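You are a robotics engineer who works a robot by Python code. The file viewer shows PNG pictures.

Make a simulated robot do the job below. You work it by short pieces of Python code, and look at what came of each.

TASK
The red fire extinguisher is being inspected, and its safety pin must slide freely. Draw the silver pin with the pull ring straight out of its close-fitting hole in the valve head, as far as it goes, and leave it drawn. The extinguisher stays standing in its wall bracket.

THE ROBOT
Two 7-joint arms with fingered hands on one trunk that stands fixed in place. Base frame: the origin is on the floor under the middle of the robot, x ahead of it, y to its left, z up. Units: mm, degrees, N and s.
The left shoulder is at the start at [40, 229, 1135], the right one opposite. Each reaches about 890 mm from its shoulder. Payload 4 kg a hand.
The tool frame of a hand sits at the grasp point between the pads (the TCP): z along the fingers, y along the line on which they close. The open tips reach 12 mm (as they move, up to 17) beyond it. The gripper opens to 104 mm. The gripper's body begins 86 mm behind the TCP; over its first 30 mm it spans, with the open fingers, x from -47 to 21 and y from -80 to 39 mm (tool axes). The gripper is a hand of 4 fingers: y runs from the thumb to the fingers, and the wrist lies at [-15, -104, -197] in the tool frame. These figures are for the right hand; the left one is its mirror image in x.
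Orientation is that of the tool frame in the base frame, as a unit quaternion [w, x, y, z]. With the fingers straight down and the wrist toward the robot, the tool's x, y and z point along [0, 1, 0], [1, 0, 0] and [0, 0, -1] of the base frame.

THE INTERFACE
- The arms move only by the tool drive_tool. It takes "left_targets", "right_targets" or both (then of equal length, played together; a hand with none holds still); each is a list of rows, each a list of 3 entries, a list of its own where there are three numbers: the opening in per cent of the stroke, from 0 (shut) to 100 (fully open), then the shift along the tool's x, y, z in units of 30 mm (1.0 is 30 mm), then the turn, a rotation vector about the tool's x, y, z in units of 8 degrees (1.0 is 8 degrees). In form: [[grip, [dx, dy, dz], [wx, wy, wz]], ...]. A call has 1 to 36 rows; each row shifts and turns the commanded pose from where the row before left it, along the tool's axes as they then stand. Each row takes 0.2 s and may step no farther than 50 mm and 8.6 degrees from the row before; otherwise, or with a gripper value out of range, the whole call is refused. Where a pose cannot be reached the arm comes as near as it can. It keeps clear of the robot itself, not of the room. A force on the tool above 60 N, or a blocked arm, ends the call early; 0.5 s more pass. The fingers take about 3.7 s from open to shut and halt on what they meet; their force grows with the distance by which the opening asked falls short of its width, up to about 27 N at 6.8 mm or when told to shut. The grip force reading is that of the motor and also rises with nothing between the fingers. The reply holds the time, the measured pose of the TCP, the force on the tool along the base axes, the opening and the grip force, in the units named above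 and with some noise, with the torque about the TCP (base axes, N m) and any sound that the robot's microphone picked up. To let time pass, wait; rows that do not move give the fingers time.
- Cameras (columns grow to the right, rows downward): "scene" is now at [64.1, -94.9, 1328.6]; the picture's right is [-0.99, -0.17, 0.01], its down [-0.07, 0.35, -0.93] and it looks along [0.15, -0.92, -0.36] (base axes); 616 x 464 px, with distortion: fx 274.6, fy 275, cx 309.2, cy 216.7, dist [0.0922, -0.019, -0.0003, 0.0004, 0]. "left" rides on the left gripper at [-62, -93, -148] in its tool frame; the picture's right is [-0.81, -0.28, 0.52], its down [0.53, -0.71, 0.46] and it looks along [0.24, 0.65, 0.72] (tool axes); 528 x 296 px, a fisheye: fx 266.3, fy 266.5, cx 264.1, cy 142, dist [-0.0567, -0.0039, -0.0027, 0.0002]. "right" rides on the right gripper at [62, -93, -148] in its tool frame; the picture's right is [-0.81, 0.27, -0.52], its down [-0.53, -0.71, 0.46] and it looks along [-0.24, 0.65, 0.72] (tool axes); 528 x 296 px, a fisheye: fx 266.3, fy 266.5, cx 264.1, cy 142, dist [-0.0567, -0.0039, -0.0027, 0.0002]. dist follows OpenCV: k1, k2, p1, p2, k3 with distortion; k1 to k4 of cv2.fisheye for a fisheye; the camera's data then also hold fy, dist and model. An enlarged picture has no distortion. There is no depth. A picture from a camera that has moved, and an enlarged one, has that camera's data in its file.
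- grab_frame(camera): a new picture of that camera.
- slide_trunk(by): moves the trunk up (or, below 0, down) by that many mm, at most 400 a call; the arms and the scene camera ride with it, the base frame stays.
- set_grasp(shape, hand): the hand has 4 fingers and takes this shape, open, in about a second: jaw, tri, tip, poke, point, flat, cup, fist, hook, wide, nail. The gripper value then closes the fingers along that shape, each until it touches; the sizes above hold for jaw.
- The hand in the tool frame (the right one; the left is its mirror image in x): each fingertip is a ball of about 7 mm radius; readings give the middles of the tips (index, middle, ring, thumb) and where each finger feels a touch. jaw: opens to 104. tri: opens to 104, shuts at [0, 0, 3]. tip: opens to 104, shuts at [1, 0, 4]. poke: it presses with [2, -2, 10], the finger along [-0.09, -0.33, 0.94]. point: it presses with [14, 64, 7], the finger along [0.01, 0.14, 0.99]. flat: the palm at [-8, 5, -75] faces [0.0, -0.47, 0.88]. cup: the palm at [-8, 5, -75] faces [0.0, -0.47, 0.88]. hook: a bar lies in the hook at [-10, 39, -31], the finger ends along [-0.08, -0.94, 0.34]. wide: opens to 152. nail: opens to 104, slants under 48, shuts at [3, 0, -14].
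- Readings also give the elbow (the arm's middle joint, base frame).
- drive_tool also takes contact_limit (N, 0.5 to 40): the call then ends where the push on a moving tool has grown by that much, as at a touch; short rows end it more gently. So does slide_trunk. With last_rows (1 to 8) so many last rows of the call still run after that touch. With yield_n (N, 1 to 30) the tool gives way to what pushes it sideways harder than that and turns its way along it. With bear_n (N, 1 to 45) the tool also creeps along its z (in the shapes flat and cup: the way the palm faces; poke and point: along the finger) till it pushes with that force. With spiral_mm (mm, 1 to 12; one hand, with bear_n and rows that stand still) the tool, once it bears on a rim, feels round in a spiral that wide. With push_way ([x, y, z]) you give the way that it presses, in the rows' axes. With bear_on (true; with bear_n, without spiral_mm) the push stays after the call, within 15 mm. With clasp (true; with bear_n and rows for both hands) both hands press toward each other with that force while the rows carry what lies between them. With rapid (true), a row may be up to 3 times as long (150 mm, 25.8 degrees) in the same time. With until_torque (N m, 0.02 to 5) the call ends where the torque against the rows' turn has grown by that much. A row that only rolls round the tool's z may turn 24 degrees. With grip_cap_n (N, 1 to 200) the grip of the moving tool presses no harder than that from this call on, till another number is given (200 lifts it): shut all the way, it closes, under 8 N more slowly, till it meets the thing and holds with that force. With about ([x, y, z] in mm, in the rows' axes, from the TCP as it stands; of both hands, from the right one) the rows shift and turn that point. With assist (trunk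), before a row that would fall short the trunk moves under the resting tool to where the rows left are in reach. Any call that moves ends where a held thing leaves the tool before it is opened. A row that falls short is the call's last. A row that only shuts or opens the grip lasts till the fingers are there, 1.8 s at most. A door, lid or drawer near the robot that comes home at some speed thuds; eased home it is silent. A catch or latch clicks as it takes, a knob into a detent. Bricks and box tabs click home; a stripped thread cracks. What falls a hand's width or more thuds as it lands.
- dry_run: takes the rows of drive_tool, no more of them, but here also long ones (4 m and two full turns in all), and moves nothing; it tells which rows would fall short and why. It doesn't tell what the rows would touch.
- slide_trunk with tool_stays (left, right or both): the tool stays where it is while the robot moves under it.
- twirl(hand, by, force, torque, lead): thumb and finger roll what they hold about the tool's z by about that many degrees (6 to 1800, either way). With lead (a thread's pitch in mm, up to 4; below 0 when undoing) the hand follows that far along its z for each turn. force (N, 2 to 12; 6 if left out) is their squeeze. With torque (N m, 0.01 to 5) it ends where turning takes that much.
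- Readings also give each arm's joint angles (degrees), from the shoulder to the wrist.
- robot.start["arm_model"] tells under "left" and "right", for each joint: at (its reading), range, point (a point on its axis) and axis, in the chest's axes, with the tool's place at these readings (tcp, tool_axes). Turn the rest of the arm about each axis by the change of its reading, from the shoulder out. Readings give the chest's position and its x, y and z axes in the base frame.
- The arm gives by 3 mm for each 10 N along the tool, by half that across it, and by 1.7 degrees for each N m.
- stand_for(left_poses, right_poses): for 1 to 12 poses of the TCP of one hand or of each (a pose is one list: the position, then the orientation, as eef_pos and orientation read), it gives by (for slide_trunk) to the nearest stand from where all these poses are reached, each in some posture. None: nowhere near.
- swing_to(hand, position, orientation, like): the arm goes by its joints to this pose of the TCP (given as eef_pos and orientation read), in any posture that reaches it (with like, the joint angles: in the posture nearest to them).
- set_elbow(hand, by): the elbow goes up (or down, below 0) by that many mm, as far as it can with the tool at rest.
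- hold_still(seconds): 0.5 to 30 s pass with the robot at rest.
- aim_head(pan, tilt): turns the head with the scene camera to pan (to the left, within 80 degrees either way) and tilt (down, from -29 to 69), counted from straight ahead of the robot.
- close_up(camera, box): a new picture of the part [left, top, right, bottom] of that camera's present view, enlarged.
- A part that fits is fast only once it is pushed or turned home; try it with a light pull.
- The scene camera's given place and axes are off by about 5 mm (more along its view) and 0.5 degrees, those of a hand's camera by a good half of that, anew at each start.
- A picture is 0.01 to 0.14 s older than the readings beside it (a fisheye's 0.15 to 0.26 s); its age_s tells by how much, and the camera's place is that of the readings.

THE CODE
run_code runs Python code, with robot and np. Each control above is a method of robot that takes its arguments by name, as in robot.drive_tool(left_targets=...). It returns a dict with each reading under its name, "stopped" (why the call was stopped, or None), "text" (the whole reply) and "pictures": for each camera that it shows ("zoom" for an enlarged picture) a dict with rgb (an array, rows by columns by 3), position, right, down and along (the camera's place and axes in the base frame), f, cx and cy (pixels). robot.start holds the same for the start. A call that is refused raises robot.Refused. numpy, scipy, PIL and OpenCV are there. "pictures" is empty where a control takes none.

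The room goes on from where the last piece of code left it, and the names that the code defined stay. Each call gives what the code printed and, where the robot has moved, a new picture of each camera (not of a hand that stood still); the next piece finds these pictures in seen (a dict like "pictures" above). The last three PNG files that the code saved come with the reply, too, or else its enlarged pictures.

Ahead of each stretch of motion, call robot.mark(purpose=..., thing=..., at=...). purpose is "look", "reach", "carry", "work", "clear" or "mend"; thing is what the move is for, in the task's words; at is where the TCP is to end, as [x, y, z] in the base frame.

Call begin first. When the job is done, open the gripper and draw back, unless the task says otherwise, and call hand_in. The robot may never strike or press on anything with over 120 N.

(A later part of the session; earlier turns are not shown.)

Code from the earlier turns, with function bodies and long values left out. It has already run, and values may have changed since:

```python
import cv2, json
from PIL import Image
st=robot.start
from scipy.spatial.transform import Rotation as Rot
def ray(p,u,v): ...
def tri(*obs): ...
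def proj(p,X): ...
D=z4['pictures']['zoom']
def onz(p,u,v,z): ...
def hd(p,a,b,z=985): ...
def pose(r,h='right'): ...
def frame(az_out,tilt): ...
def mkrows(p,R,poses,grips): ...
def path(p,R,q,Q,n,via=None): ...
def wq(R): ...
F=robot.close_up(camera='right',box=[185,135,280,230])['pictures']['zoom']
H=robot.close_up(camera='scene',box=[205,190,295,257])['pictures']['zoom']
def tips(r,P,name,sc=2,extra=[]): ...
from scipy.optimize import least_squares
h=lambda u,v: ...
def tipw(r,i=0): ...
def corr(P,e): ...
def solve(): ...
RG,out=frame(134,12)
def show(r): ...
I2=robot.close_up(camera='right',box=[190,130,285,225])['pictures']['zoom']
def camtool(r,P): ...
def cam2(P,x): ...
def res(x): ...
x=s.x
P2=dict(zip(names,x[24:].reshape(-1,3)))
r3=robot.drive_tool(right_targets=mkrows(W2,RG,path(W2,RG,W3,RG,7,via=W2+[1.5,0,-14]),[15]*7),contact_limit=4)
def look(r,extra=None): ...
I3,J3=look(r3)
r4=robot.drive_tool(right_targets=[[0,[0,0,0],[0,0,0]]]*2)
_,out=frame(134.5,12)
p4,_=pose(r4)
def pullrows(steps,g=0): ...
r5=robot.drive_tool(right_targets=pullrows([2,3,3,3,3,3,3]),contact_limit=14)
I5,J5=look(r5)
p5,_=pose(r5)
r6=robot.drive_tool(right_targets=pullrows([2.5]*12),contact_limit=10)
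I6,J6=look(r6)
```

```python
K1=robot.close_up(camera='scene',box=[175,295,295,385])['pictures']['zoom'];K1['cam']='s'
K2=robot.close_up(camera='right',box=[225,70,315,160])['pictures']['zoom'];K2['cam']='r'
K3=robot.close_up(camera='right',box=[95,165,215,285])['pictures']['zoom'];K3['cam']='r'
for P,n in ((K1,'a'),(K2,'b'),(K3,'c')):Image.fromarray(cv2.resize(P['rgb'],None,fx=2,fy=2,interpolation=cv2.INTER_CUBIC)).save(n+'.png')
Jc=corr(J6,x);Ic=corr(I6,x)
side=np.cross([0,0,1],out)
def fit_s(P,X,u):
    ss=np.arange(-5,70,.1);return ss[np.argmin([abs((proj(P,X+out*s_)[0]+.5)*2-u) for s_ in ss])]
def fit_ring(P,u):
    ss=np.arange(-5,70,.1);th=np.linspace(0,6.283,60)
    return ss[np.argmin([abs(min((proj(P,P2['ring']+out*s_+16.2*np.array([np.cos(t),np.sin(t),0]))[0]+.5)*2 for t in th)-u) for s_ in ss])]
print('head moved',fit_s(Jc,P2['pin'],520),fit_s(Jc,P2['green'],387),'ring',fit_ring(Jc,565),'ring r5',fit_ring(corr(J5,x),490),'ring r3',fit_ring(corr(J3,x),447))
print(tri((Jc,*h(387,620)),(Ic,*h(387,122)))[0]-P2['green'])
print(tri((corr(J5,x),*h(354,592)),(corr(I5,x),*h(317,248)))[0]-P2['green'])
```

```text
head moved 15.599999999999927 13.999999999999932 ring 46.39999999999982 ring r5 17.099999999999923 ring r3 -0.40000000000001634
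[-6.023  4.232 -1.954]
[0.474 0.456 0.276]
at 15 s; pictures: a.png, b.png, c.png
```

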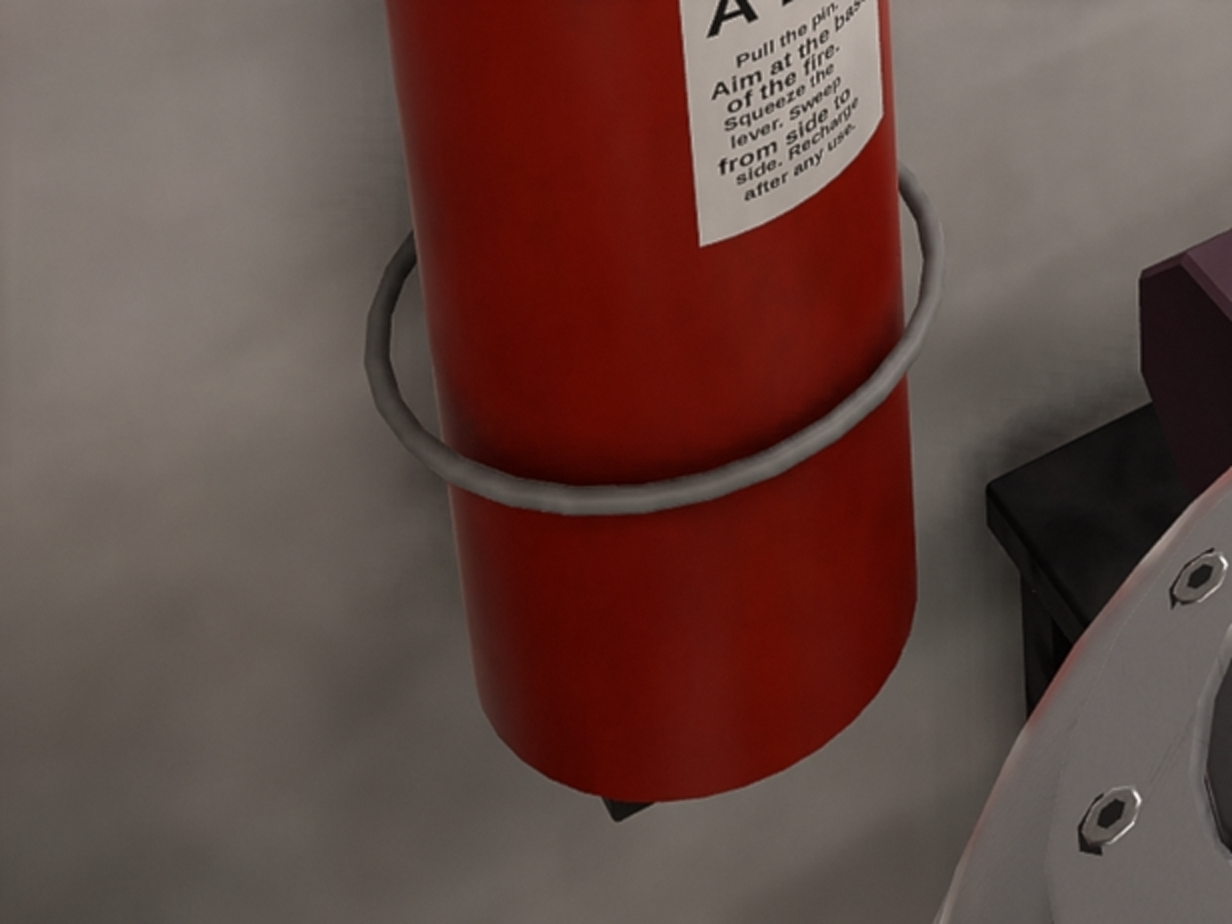

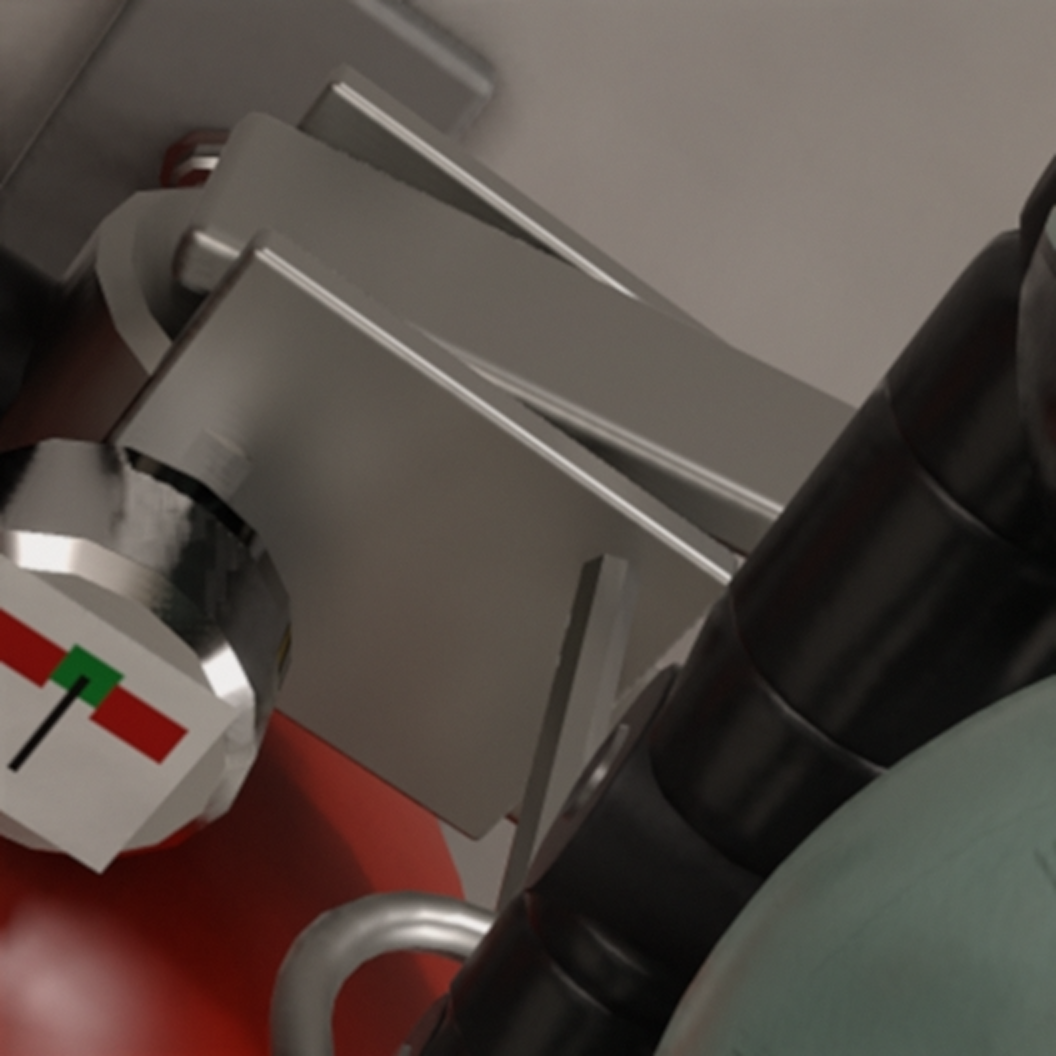

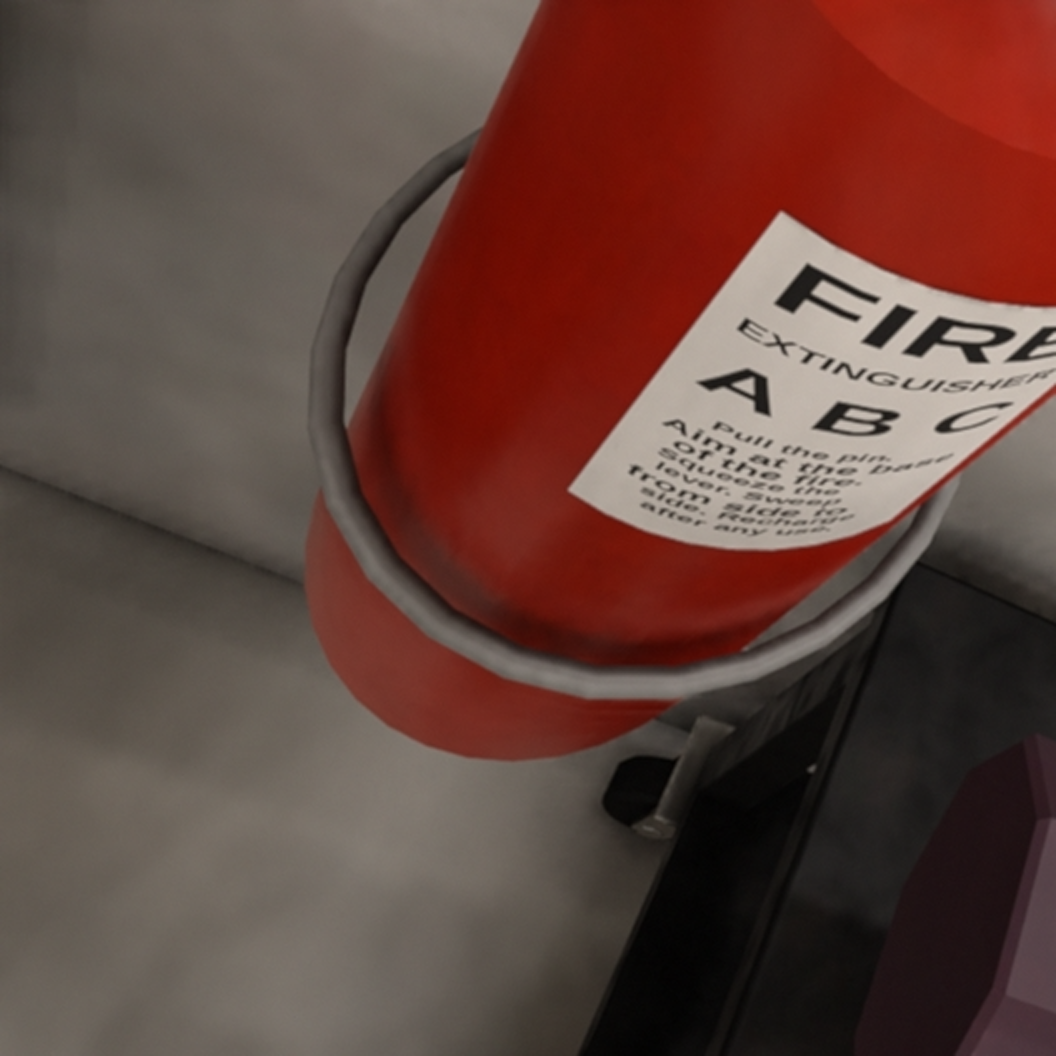

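```python
ax=out.copy()
def fit_head(obs,ext,sig=1.5):
    th=np.linspace(0,2*np.pi,240)
    c=P2['pin']
    def T(y,X):return Rot.from_rotvec(np.radians(y[3:6])).apply(X-c)+c+y[:3]
    def cm(P,y):
        Q=corr(P,x)
        if P['cam']=='r':Q['position']=Q['position']+y[7:10]
        return Q
    def res(y):
        o=list(y[7:10]/sig)+[y[3]/3,y[4]/3,y[2]/2]
        for P,n,u,v in obs:
            Q=cm(P,y);X=T(y,P2[n]);d=(X-Q['position'])@Q['along'];o+=list((proj(Q,X)-h(u,v))*d/P['f']/.4)
        for P,k,sg,val in ext:
            Q=cm(P,y);X=T(y,P2['ring']+ax*y[6]+14.1*np.c_[np.cos(th),np.sin(th),0*th]);q=X-Q['position'];d=q@Q['along']
            w=(q@Q[['right','down'][k]])/d;w=w+sg*2.1/d*np.sqrt(1+w*w)
            w=w*P['f']+P[['cx','cy'][k]];o.append((sg*np.max(sg*w)-(val/2-.25))*d.mean()/P['f']/.4)
        return np.array(o)
    s=least_squares(res,np.r_[np.zeros(6),20,0,0,0]);y=s.x
    print('cost %.1f out %.1f side %.1f up %.1f | lean %.1f roll %.1f yaw %.1f | PIN %.1f'%(s.cost,y[:3]@ax,y[:3]@side,y[2],y[3:6]@side,y[3:6]@ax,y[5],y[6]),y[7:]);return y
y3=fit_head([(J3,'ptl',253,402),(J3,'green',354,598),(J3,'cbl',296,709),(J3,'cbr',429,673),(I3,'green',237,423),(I3,'cbl',38,464),(I3,'cbr',258,589),(I3,'ptl',390,36)],[(J3,0,-1,447),(I3,0,-1,492),(I3,1,-1,372)])
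y5=fit_head([(J5,'ptl',252,395),(J5,'pin',482,371),(J5,'green',354,592),(J5,'cbl',296,703),(J5,'cbr',429,666),(I5,'green',317,248),(I5,'cbl',121,293),(I5,'cbr',332,419),(I5,'pin',783,148)],[(J5,0,-1,490),(J5,1,1,528),(I5,0,-1,534),(I5,1,-1,311)])
y6=fit_head([(J6,'ptl',287,416),(J6,'ptr',564,349),(J6,'pin',520,396),(J6,'green',387,620),(J6,'cbl',327,730),(J6,'cbr',463,694),(I6,'green',387,122),(I6,'cbl',202,162),(I6,'cbr',400,289),(I6,'pin',831,35),(K2,'ptl',258,252)],[(J6,0,-1,565),(J6,1,1,612),(I6,0,-1,541),(I6,1,-1,303)])
a=st['pictures']['scene']['rgb'][215:385,190:290];b=seen['scene']['rgb'][215:385,190:290]
Image.fromarray(cv2.resize(np.hstack([a,b]),None,fx=6,fy=6,interpolation=cv2.INTER_CUBIC)).save('a.png')
```

```text
cost 1.2 out 1.0 side -0.4 up 0.6 | lean 0.3 roll -0.2 yaw 0.4 | PIN -0.5 [-1.577 -1.022 -0.197]
cost 1.7 out 0.5 side -0.3 up 0.3 | lean 0.6 roll -0.4 yaw 1.0 | PIN 15.1 [-1.097 -0.445 -0.669]
cost 5.1 out 14.6 side 0.7 up 1.3 | lean 2.1 roll -0.2 yaw -0.4 | PIN 31.3 [-1.58   0.421 -2.135]
at 15 s; pictures: a.png
```

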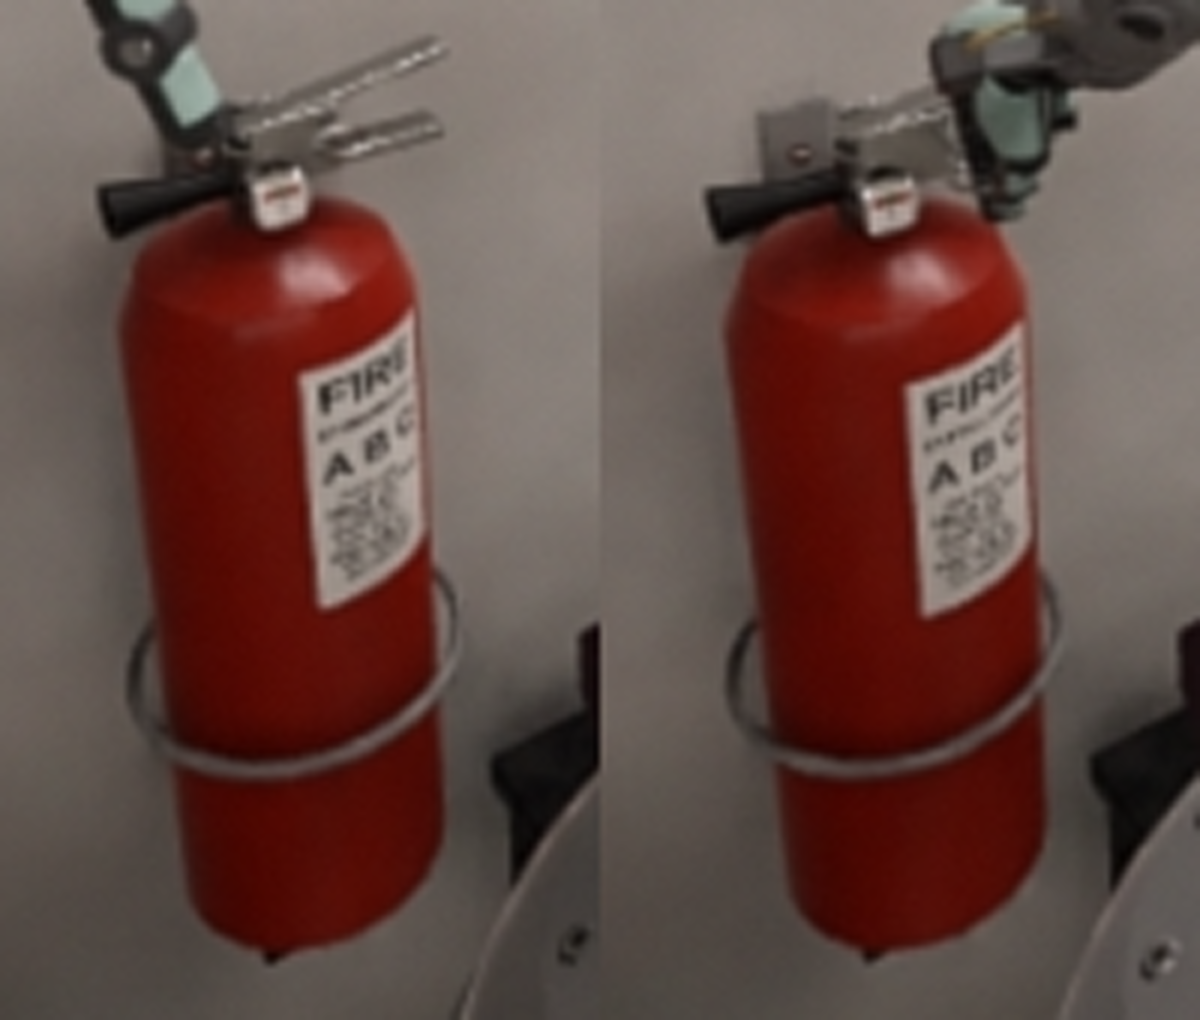

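```python
ims=[]
for P in (F,I2,D):
    Q=cam2(P,x);sc=3
    im=cv2.resize(P['rgb'],None,fx=sc,fy=sc,interpolation=cv2.INTER_CUBIC)
    for s_ in range(0,61,5):
        for sg in (-1,1):
            uv=(proj(Q,P2['pin']-out*s_+side*2.6*sg)+.5)*sc;cv2.circle(im,(int(uv[0]),int(uv[1])),2,(0,255,0),-1)
        cv2.putText(im,str(s_),(int(uv[0])+10,int(uv[1])+5),0,.5,(255,255,0),1)
    uv=((proj(Q,P2['pin']-out*28)+.5)*sc).astype(int)
    im=cv2.copyMakeBorder(im,500,500,500,500,0)
    ims.append(im[uv[1]+100:uv[1]+900,uv[0]+270:uv[0]+730])
Image.fromarray(np.hstack(ims)).save('a.png')
X=tri((cam2(F,x),*h(415,18)),(cam2(H,x),*h(312,593)),(cam2(D,x),330,115));print(X,(X[0]-P2['ptl'])@out)
```

```text
(array([ 441.868, -814.877,  966.764]), [0.3, 0.2, 0.2]) -28.743548695633123
at 15 s; pictures: a.png
```

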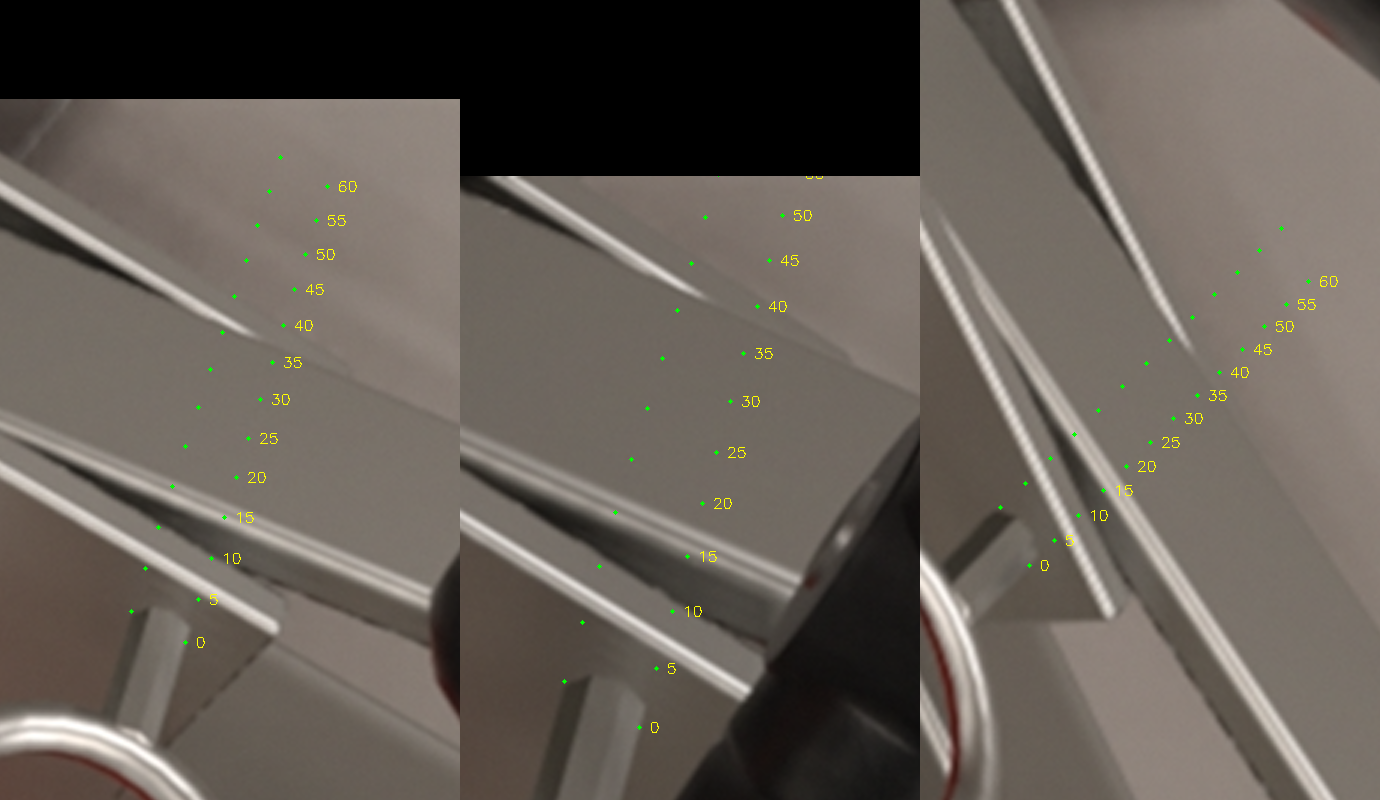

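```python
p6,_=pose(r6)
def brows(steps,g):return [[gg,(RG.inv().apply(np.array(s,float))/30).tolist(),[0,0,0]] for s,gg in zip(steps,g if hasattr(g,'__len__') else [g]*len(steps))]
up=np.array([0,0,1.])
robot.mark(purpose='work',thing='safety pin',at=(p6+out*5).tolist())
r7=robot.drive_tool(right_targets=brows([out*1-up*1.0]*5+[up*0]*3,0),contact_limit=12)
show(r7);print('along',(pose(r7)[0]-p4)@out,pose(r7)[0]-p4)
I7,J7=look(r7)
```

```text
time 16.9
stopped None
right_eef_pos [327.5, -752.2, 950.9]
right_orientation [0.097, 0.923, 0.369, 0.039]
right_contact_force [4.4, -7.3, -1.2]
right_mean force [3.75, -6.36, -1.45]
right_wrist_torque [0.05, 0.02, -0.11]
right_finger_gap 0.0
right_finger_force 26.9
right_shape tip
right_fingertips [[2.0, -1.4, 1.9], [-9.4, -1.6, -58.1], [-24.6, -4.5, -65.1], [-5.1, 0.9, -0.6]]
right_touch [[3.0, 3.8, -12.6], None, None, [-2.1, 1.5, -4.2]]
right_joint angles [60.3, 119.5, -77.9, 103.3, 59.6, -34.9, 56.8]
right_elbow [-83.0, -542.1, 1212.1]
right joints allow a turn about the tool's z of [110.0, -10.0]
along 51.56525039192368 [-34.9  38.   -4.7]
(array([  61.488,  -92.357, -149.358]), array([-0.245,  0.644,  0.724]), array([-0.81 ,  0.274, -0.518]))
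at 17 s; pictures: scene, right, a.png, b.png
```

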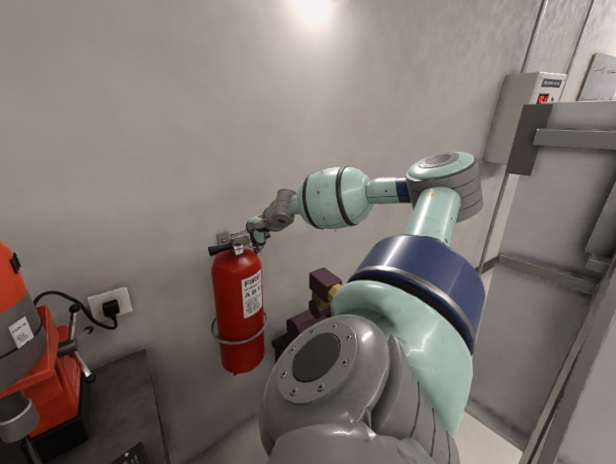

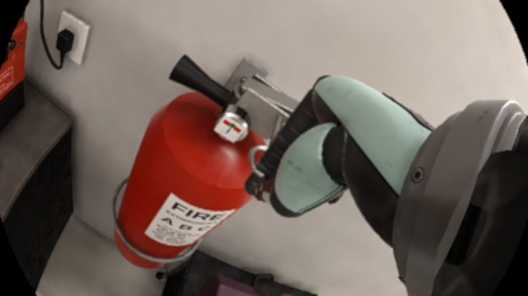

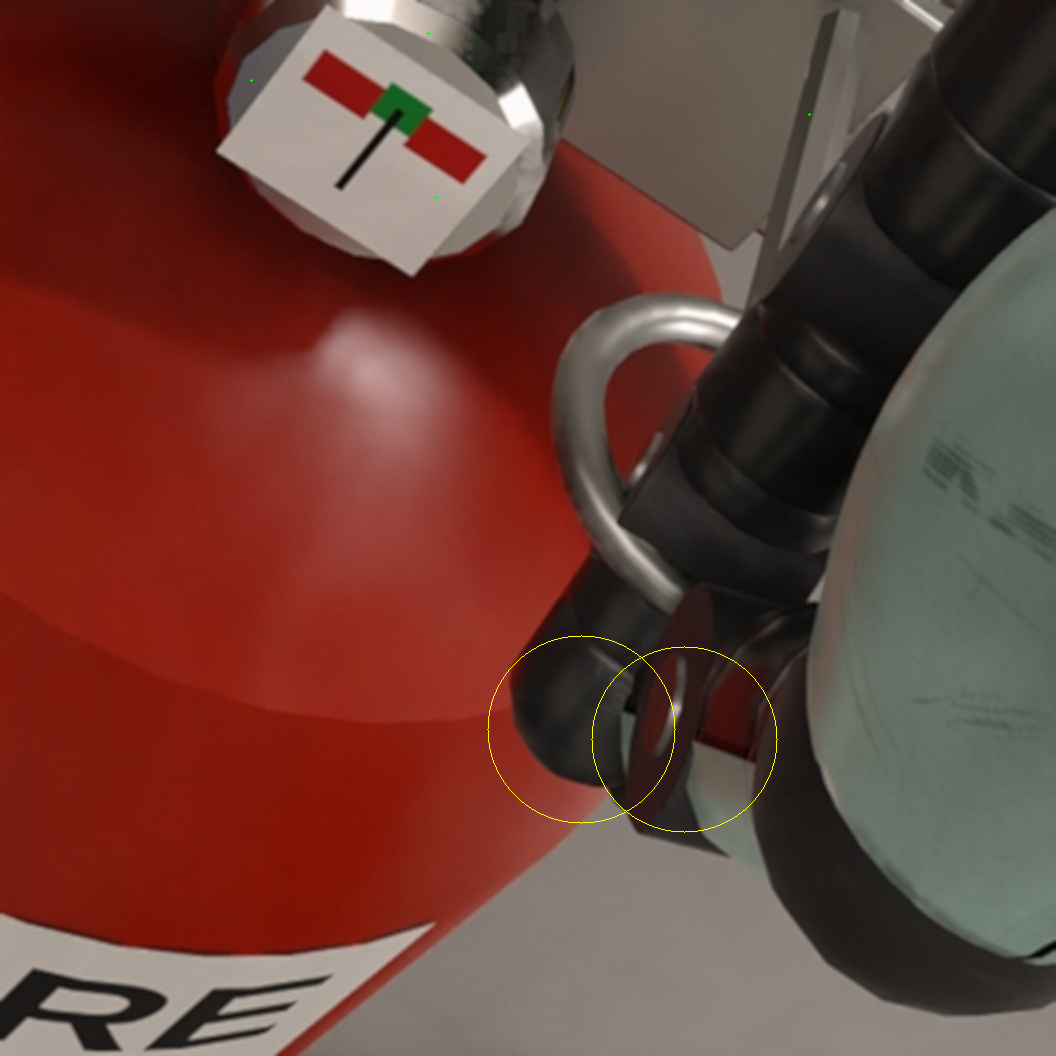

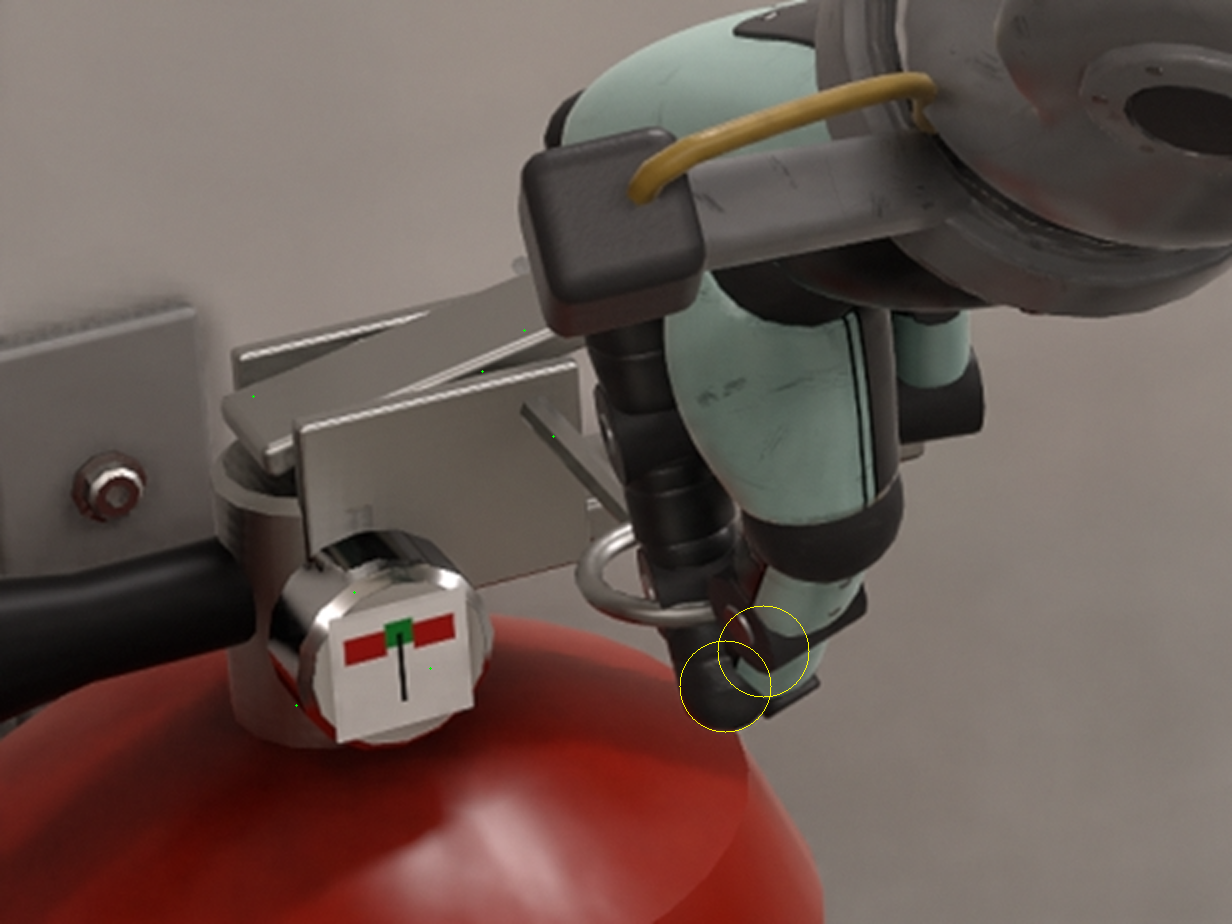

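```python
y7=fit_head([(J7,'ptl',299,429),(J7,'ptr',577,362),(J7,'pin',533,409),(J7,'green',398,633),(J7,'cbl',337,743),(J7,'cbr',474,706),(I7,'green',401,110),(I7,'cbl',216,151),(I7,'cbr',413,278),(I7,'pin',845,26)],[(J7,0,-1,576),(J7,1,1,628),(I7,0,-1,552),(I7,1,-1,292)])
p7,_=pose(r7)
tot=y7[:3]@ax-2.0
w=np.array([1,2,2.5,2.5,2.5,2.5,2,1.5,1]);w=w/w.sum()*tot
robot.mark(purpose='work',thing='fire extinguisher, back upright in its wall bracket',at=(p7-out*tot).tolist())
r8=robot.drive_tool(right_targets=brows([-out*s_ for s_ in w],0))
show(r8);print('along',(pose(r8)[0]-p4)@out,pose(r8)[0]-p4)
I8,J8=look(r8)
```

```text
cost 4.5 out 19.3 side 0.8 up 1.3 | lean 2.1 roll -0.2 yaw -1.0 | PIN 32.0 [-1.2    0.335 -2.224]
time 19.0
stopped None
right_eef_pos [338.7, -763.5, 953.4]
right_orientation [0.097, 0.924, 0.368, 0.04]
right_contact_force [3.3, -4.9, -0.7]
right_wrist_torque [0.09, -0.01, -0.12]
right_finger_gap 0.0
right_finger_force 26.5
right_shape tip
right_fingertips [[2.0, -1.4, 1.9], [-9.4, -1.6, -58.1], [-24.6, -4.5, -65.1], [-5.1, 0.9, -0.6]]
right_touch [[4.3, 4.5, -12.1], None, None, [-1.9, 1.2, -5.1]]
right_joint angles [59.6, 117.2, -76.5, 99.6, 61.8, -34.9, 54.2]
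right_elbow [-69.1, -549.1, 1207.0]
right joints allow a turn about the tool's z of [170.0, -10.0]
along 35.655336556323135 [-23.7  26.7  -2.2]
(array([  61.715,  -91.24 , -147.836]), array([-0.245,  0.643,  0.726]), array([-0.809,  0.277, -0.518]))
at 19 s; pictures: scene, right, a.png, b.png
```

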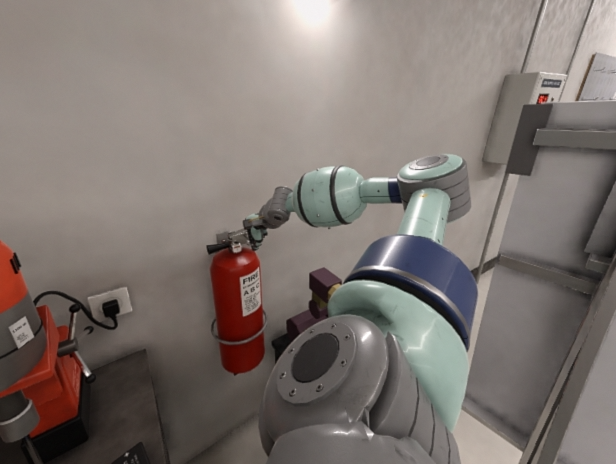

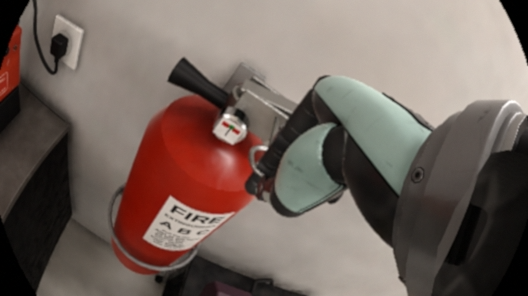

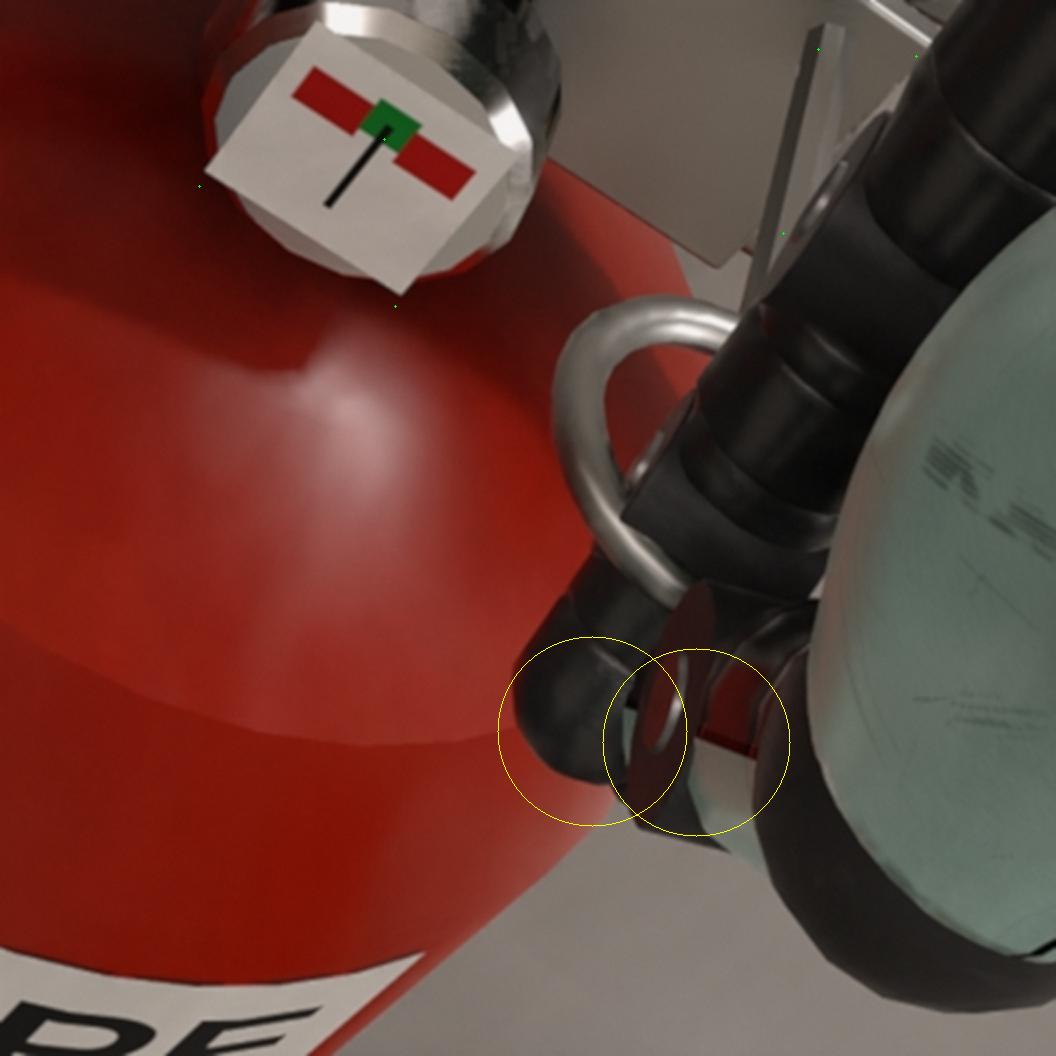

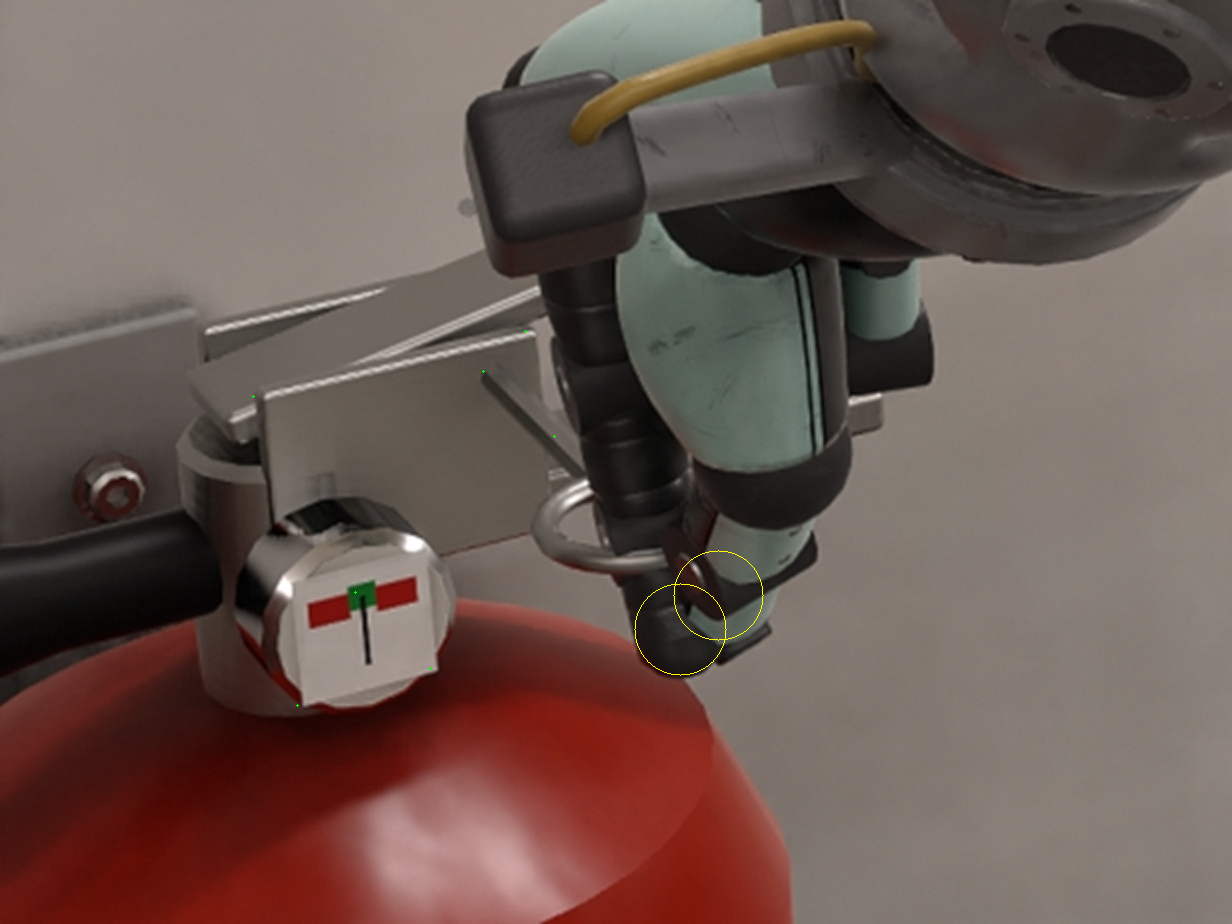

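```python
y8=fit_head([(J8,'ptl',263,397),(J8,'ptr',536,331),(J8,'pin',493,374),(J8,'green',361,596),(J8,'cbl',303,707),(J8,'cbr',437,670),(I8,'green',390,127),(I8,'cbl',205,170),(I8,'cbr',402,295),(I8,'pin',828,39)],[(J8,0,-1,531),(J8,1,1,575),(I8,0,-1,552),(I8,1,-1,295)])
def ringw(y):return Rot.from_rotvec(np.radians(y[3:6])).apply(P2['ring']+ax*y[6]-P2['pin'])+P2['pin']+y[:3]
for rr,yy in ((r3,y3),(r5,y5),(r7,y7),(r8,y8)):
    p,R=pose(rr);print(R.inv().apply(ringw(yy)-p),R.inv().apply(ringw(yy)+14*out-p))
```

```text
cost 2.5 out 2.2 side 0.8 up 0.3 | lean 0.8 roll -0.1 yaw -0.6 | PIN 30.8 [-1.506  0.297 -1.673]
[ 0.772 14.7   -0.162] [ 0.598  1.018 -3.123]
[ 2.045 16.914 -6.104] [ 1.783  3.215 -8.979]
[ 0.806 16.414 -7.372] [  0.582   2.722 -10.284]
[ 0.458 18.236 -4.821] [ 0.201  4.546 -7.743]
at 19 s; pictures: none, as the robot has not moved
```

```python
p8,_=pose(r8)
robot.mark(purpose='clear',thing='pull ring of the safety pin',at=(p8+up*35).tolist())
r9=robot.drive_tool(right_targets=[[13,[0,0,0],[0,0,0]]])
show(r9)
I9,J9=look(r9)
```

```text
time 20.9
stopped None
right_eef_pos [336.6, -761.4, 955.3]
right_orientation [0.097, 0.924, 0.368, 0.039]
right_contact_force [-0.4, 0.5, 0.0]
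right_mean force [0.85, -1.41, -1.4]
right_wrist_torque [-0.02, 0.0, -0.01]
right_finger_gap 13.4
right_finger_force 0.1
right_shape tip
right_fingertips [[1.0, 14.3, 4.3], [-9.6, -3.9, -50.9], [-25.1, -6.8, -55.8], [-1.4, -14.8, 1.2]]
right_touch [[1.6, 27.8, -9.2], None, None, None]
right_joint angles [59.5, 117.3, -76.4, 99.7, 62.0, -35.0, 54.1]
right_elbow [-69.1, -549.1, 1207.0]
right joints allow a turn about the tool's z of [170.0, -10.0]
(array([  61.669,  -91.806, -146.04 ]), array([-0.243,  0.646,  0.724]), array([-0.811,  0.274, -0.517]))
at 21 s; pictures: scene, right, a.png, b.png
```

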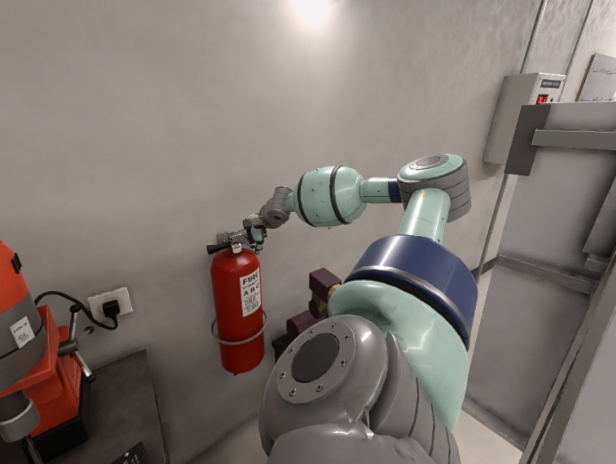

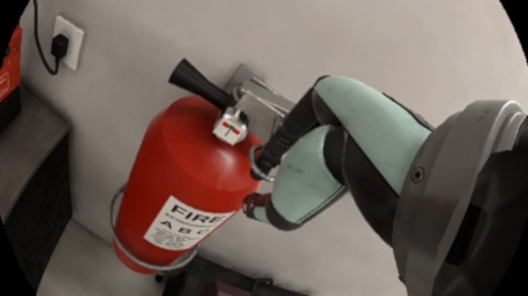

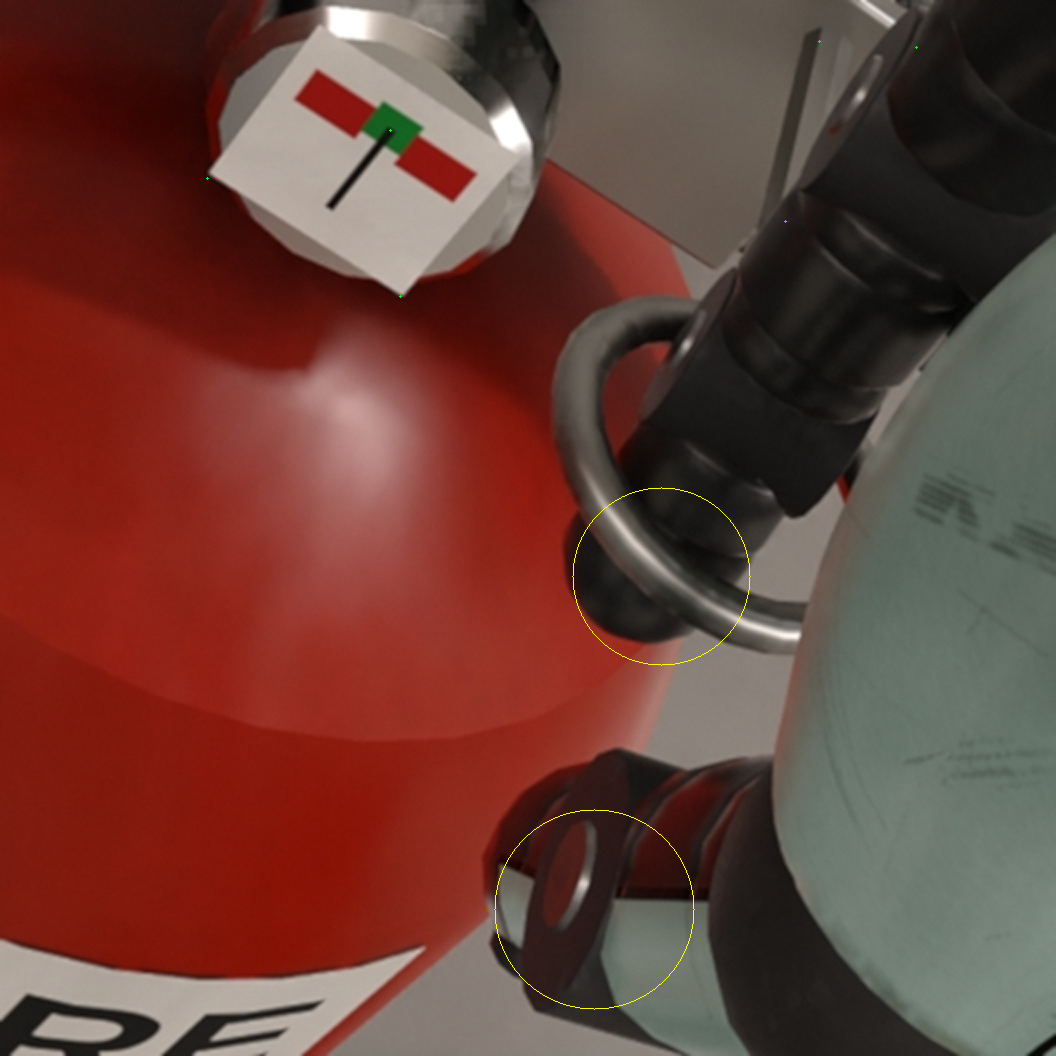

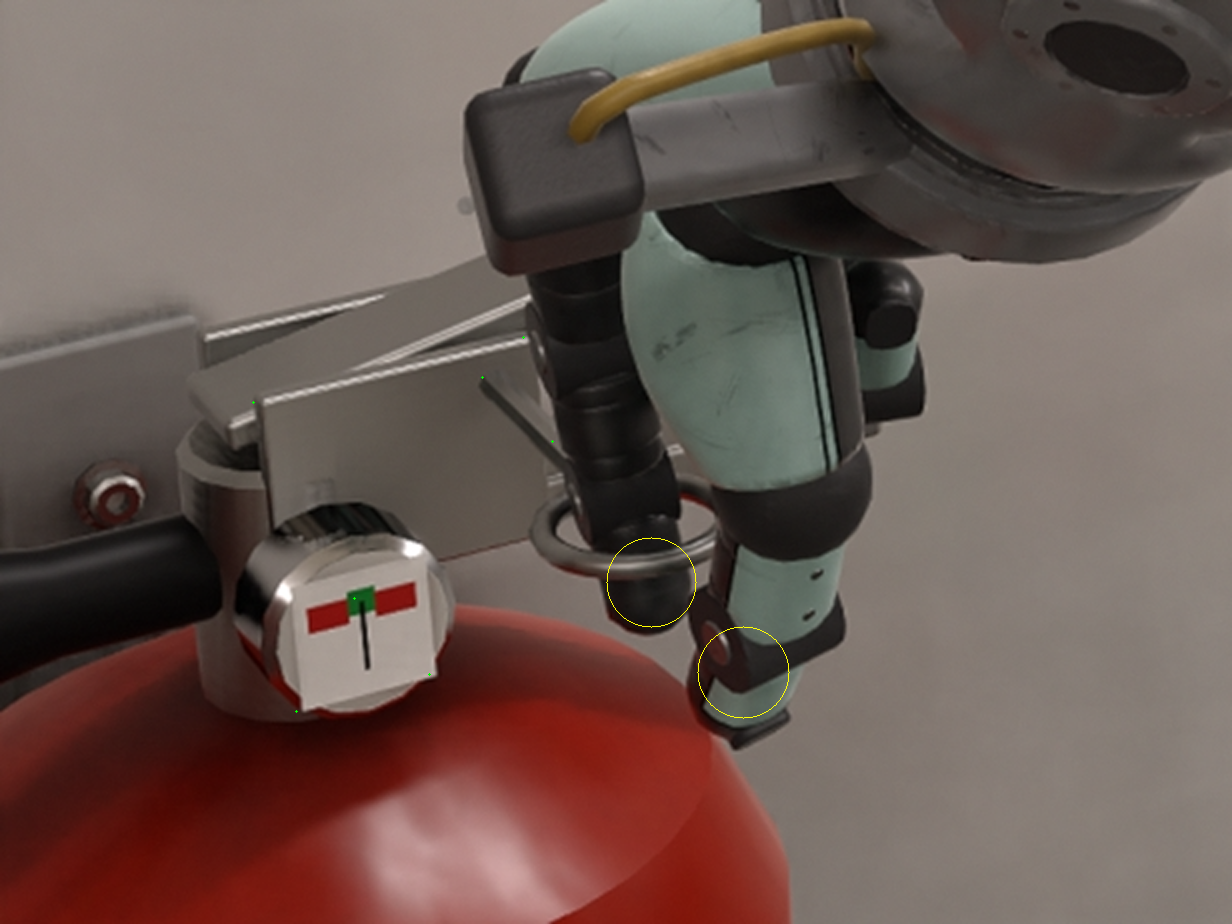

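```python
r10=robot.drive_tool(right_targets=brows([(up+out*.08)*s_ for s_ in (3,4,5,5,5,5,5,3)],13),contact_limit=4)
show(r10)
I10=robot.close_up(camera='right',box=[170,110,280,220])['pictures']['zoom'];I10['cam']='r'
J10=robot.close_up(camera='scene',box=[218,215,283,264])['pictures']['zoom'];J10['cam']='s'
tips(r10,corr(I10,x),'a.png');tips(r10,corr(J10,x),'b.png',extra=P2.values())
```

```text
time 22.9
stopped None
right_eef_pos [334.5, -760.3, 989.2]
right_orientation [0.097, 0.923, 0.371, 0.04]
right_contact_force [0.1, -0.9, -0.5]
right_wrist_torque [-0.02, 0.02, 0.0]
right_finger_gap 14.4
right_finger_force 0.1
right_shape tip
right_fingertips [[-0.2, 15.3, 4.6], [-8.4, -3.8, -46.7], [-24.9, -7.0, -55.7], [0.1, -14.8, 3.7]]
right_joint angles [59.0, 119.2, -71.0, 100.1, 68.3, -38.5, 48.0]
right_elbow [-74.9, -541.9, 1215.7]
right joints allow a turn about the tool's z of [100.0, -10.0]
at 23 s; pictures: scene, right, a.png, b.png
```

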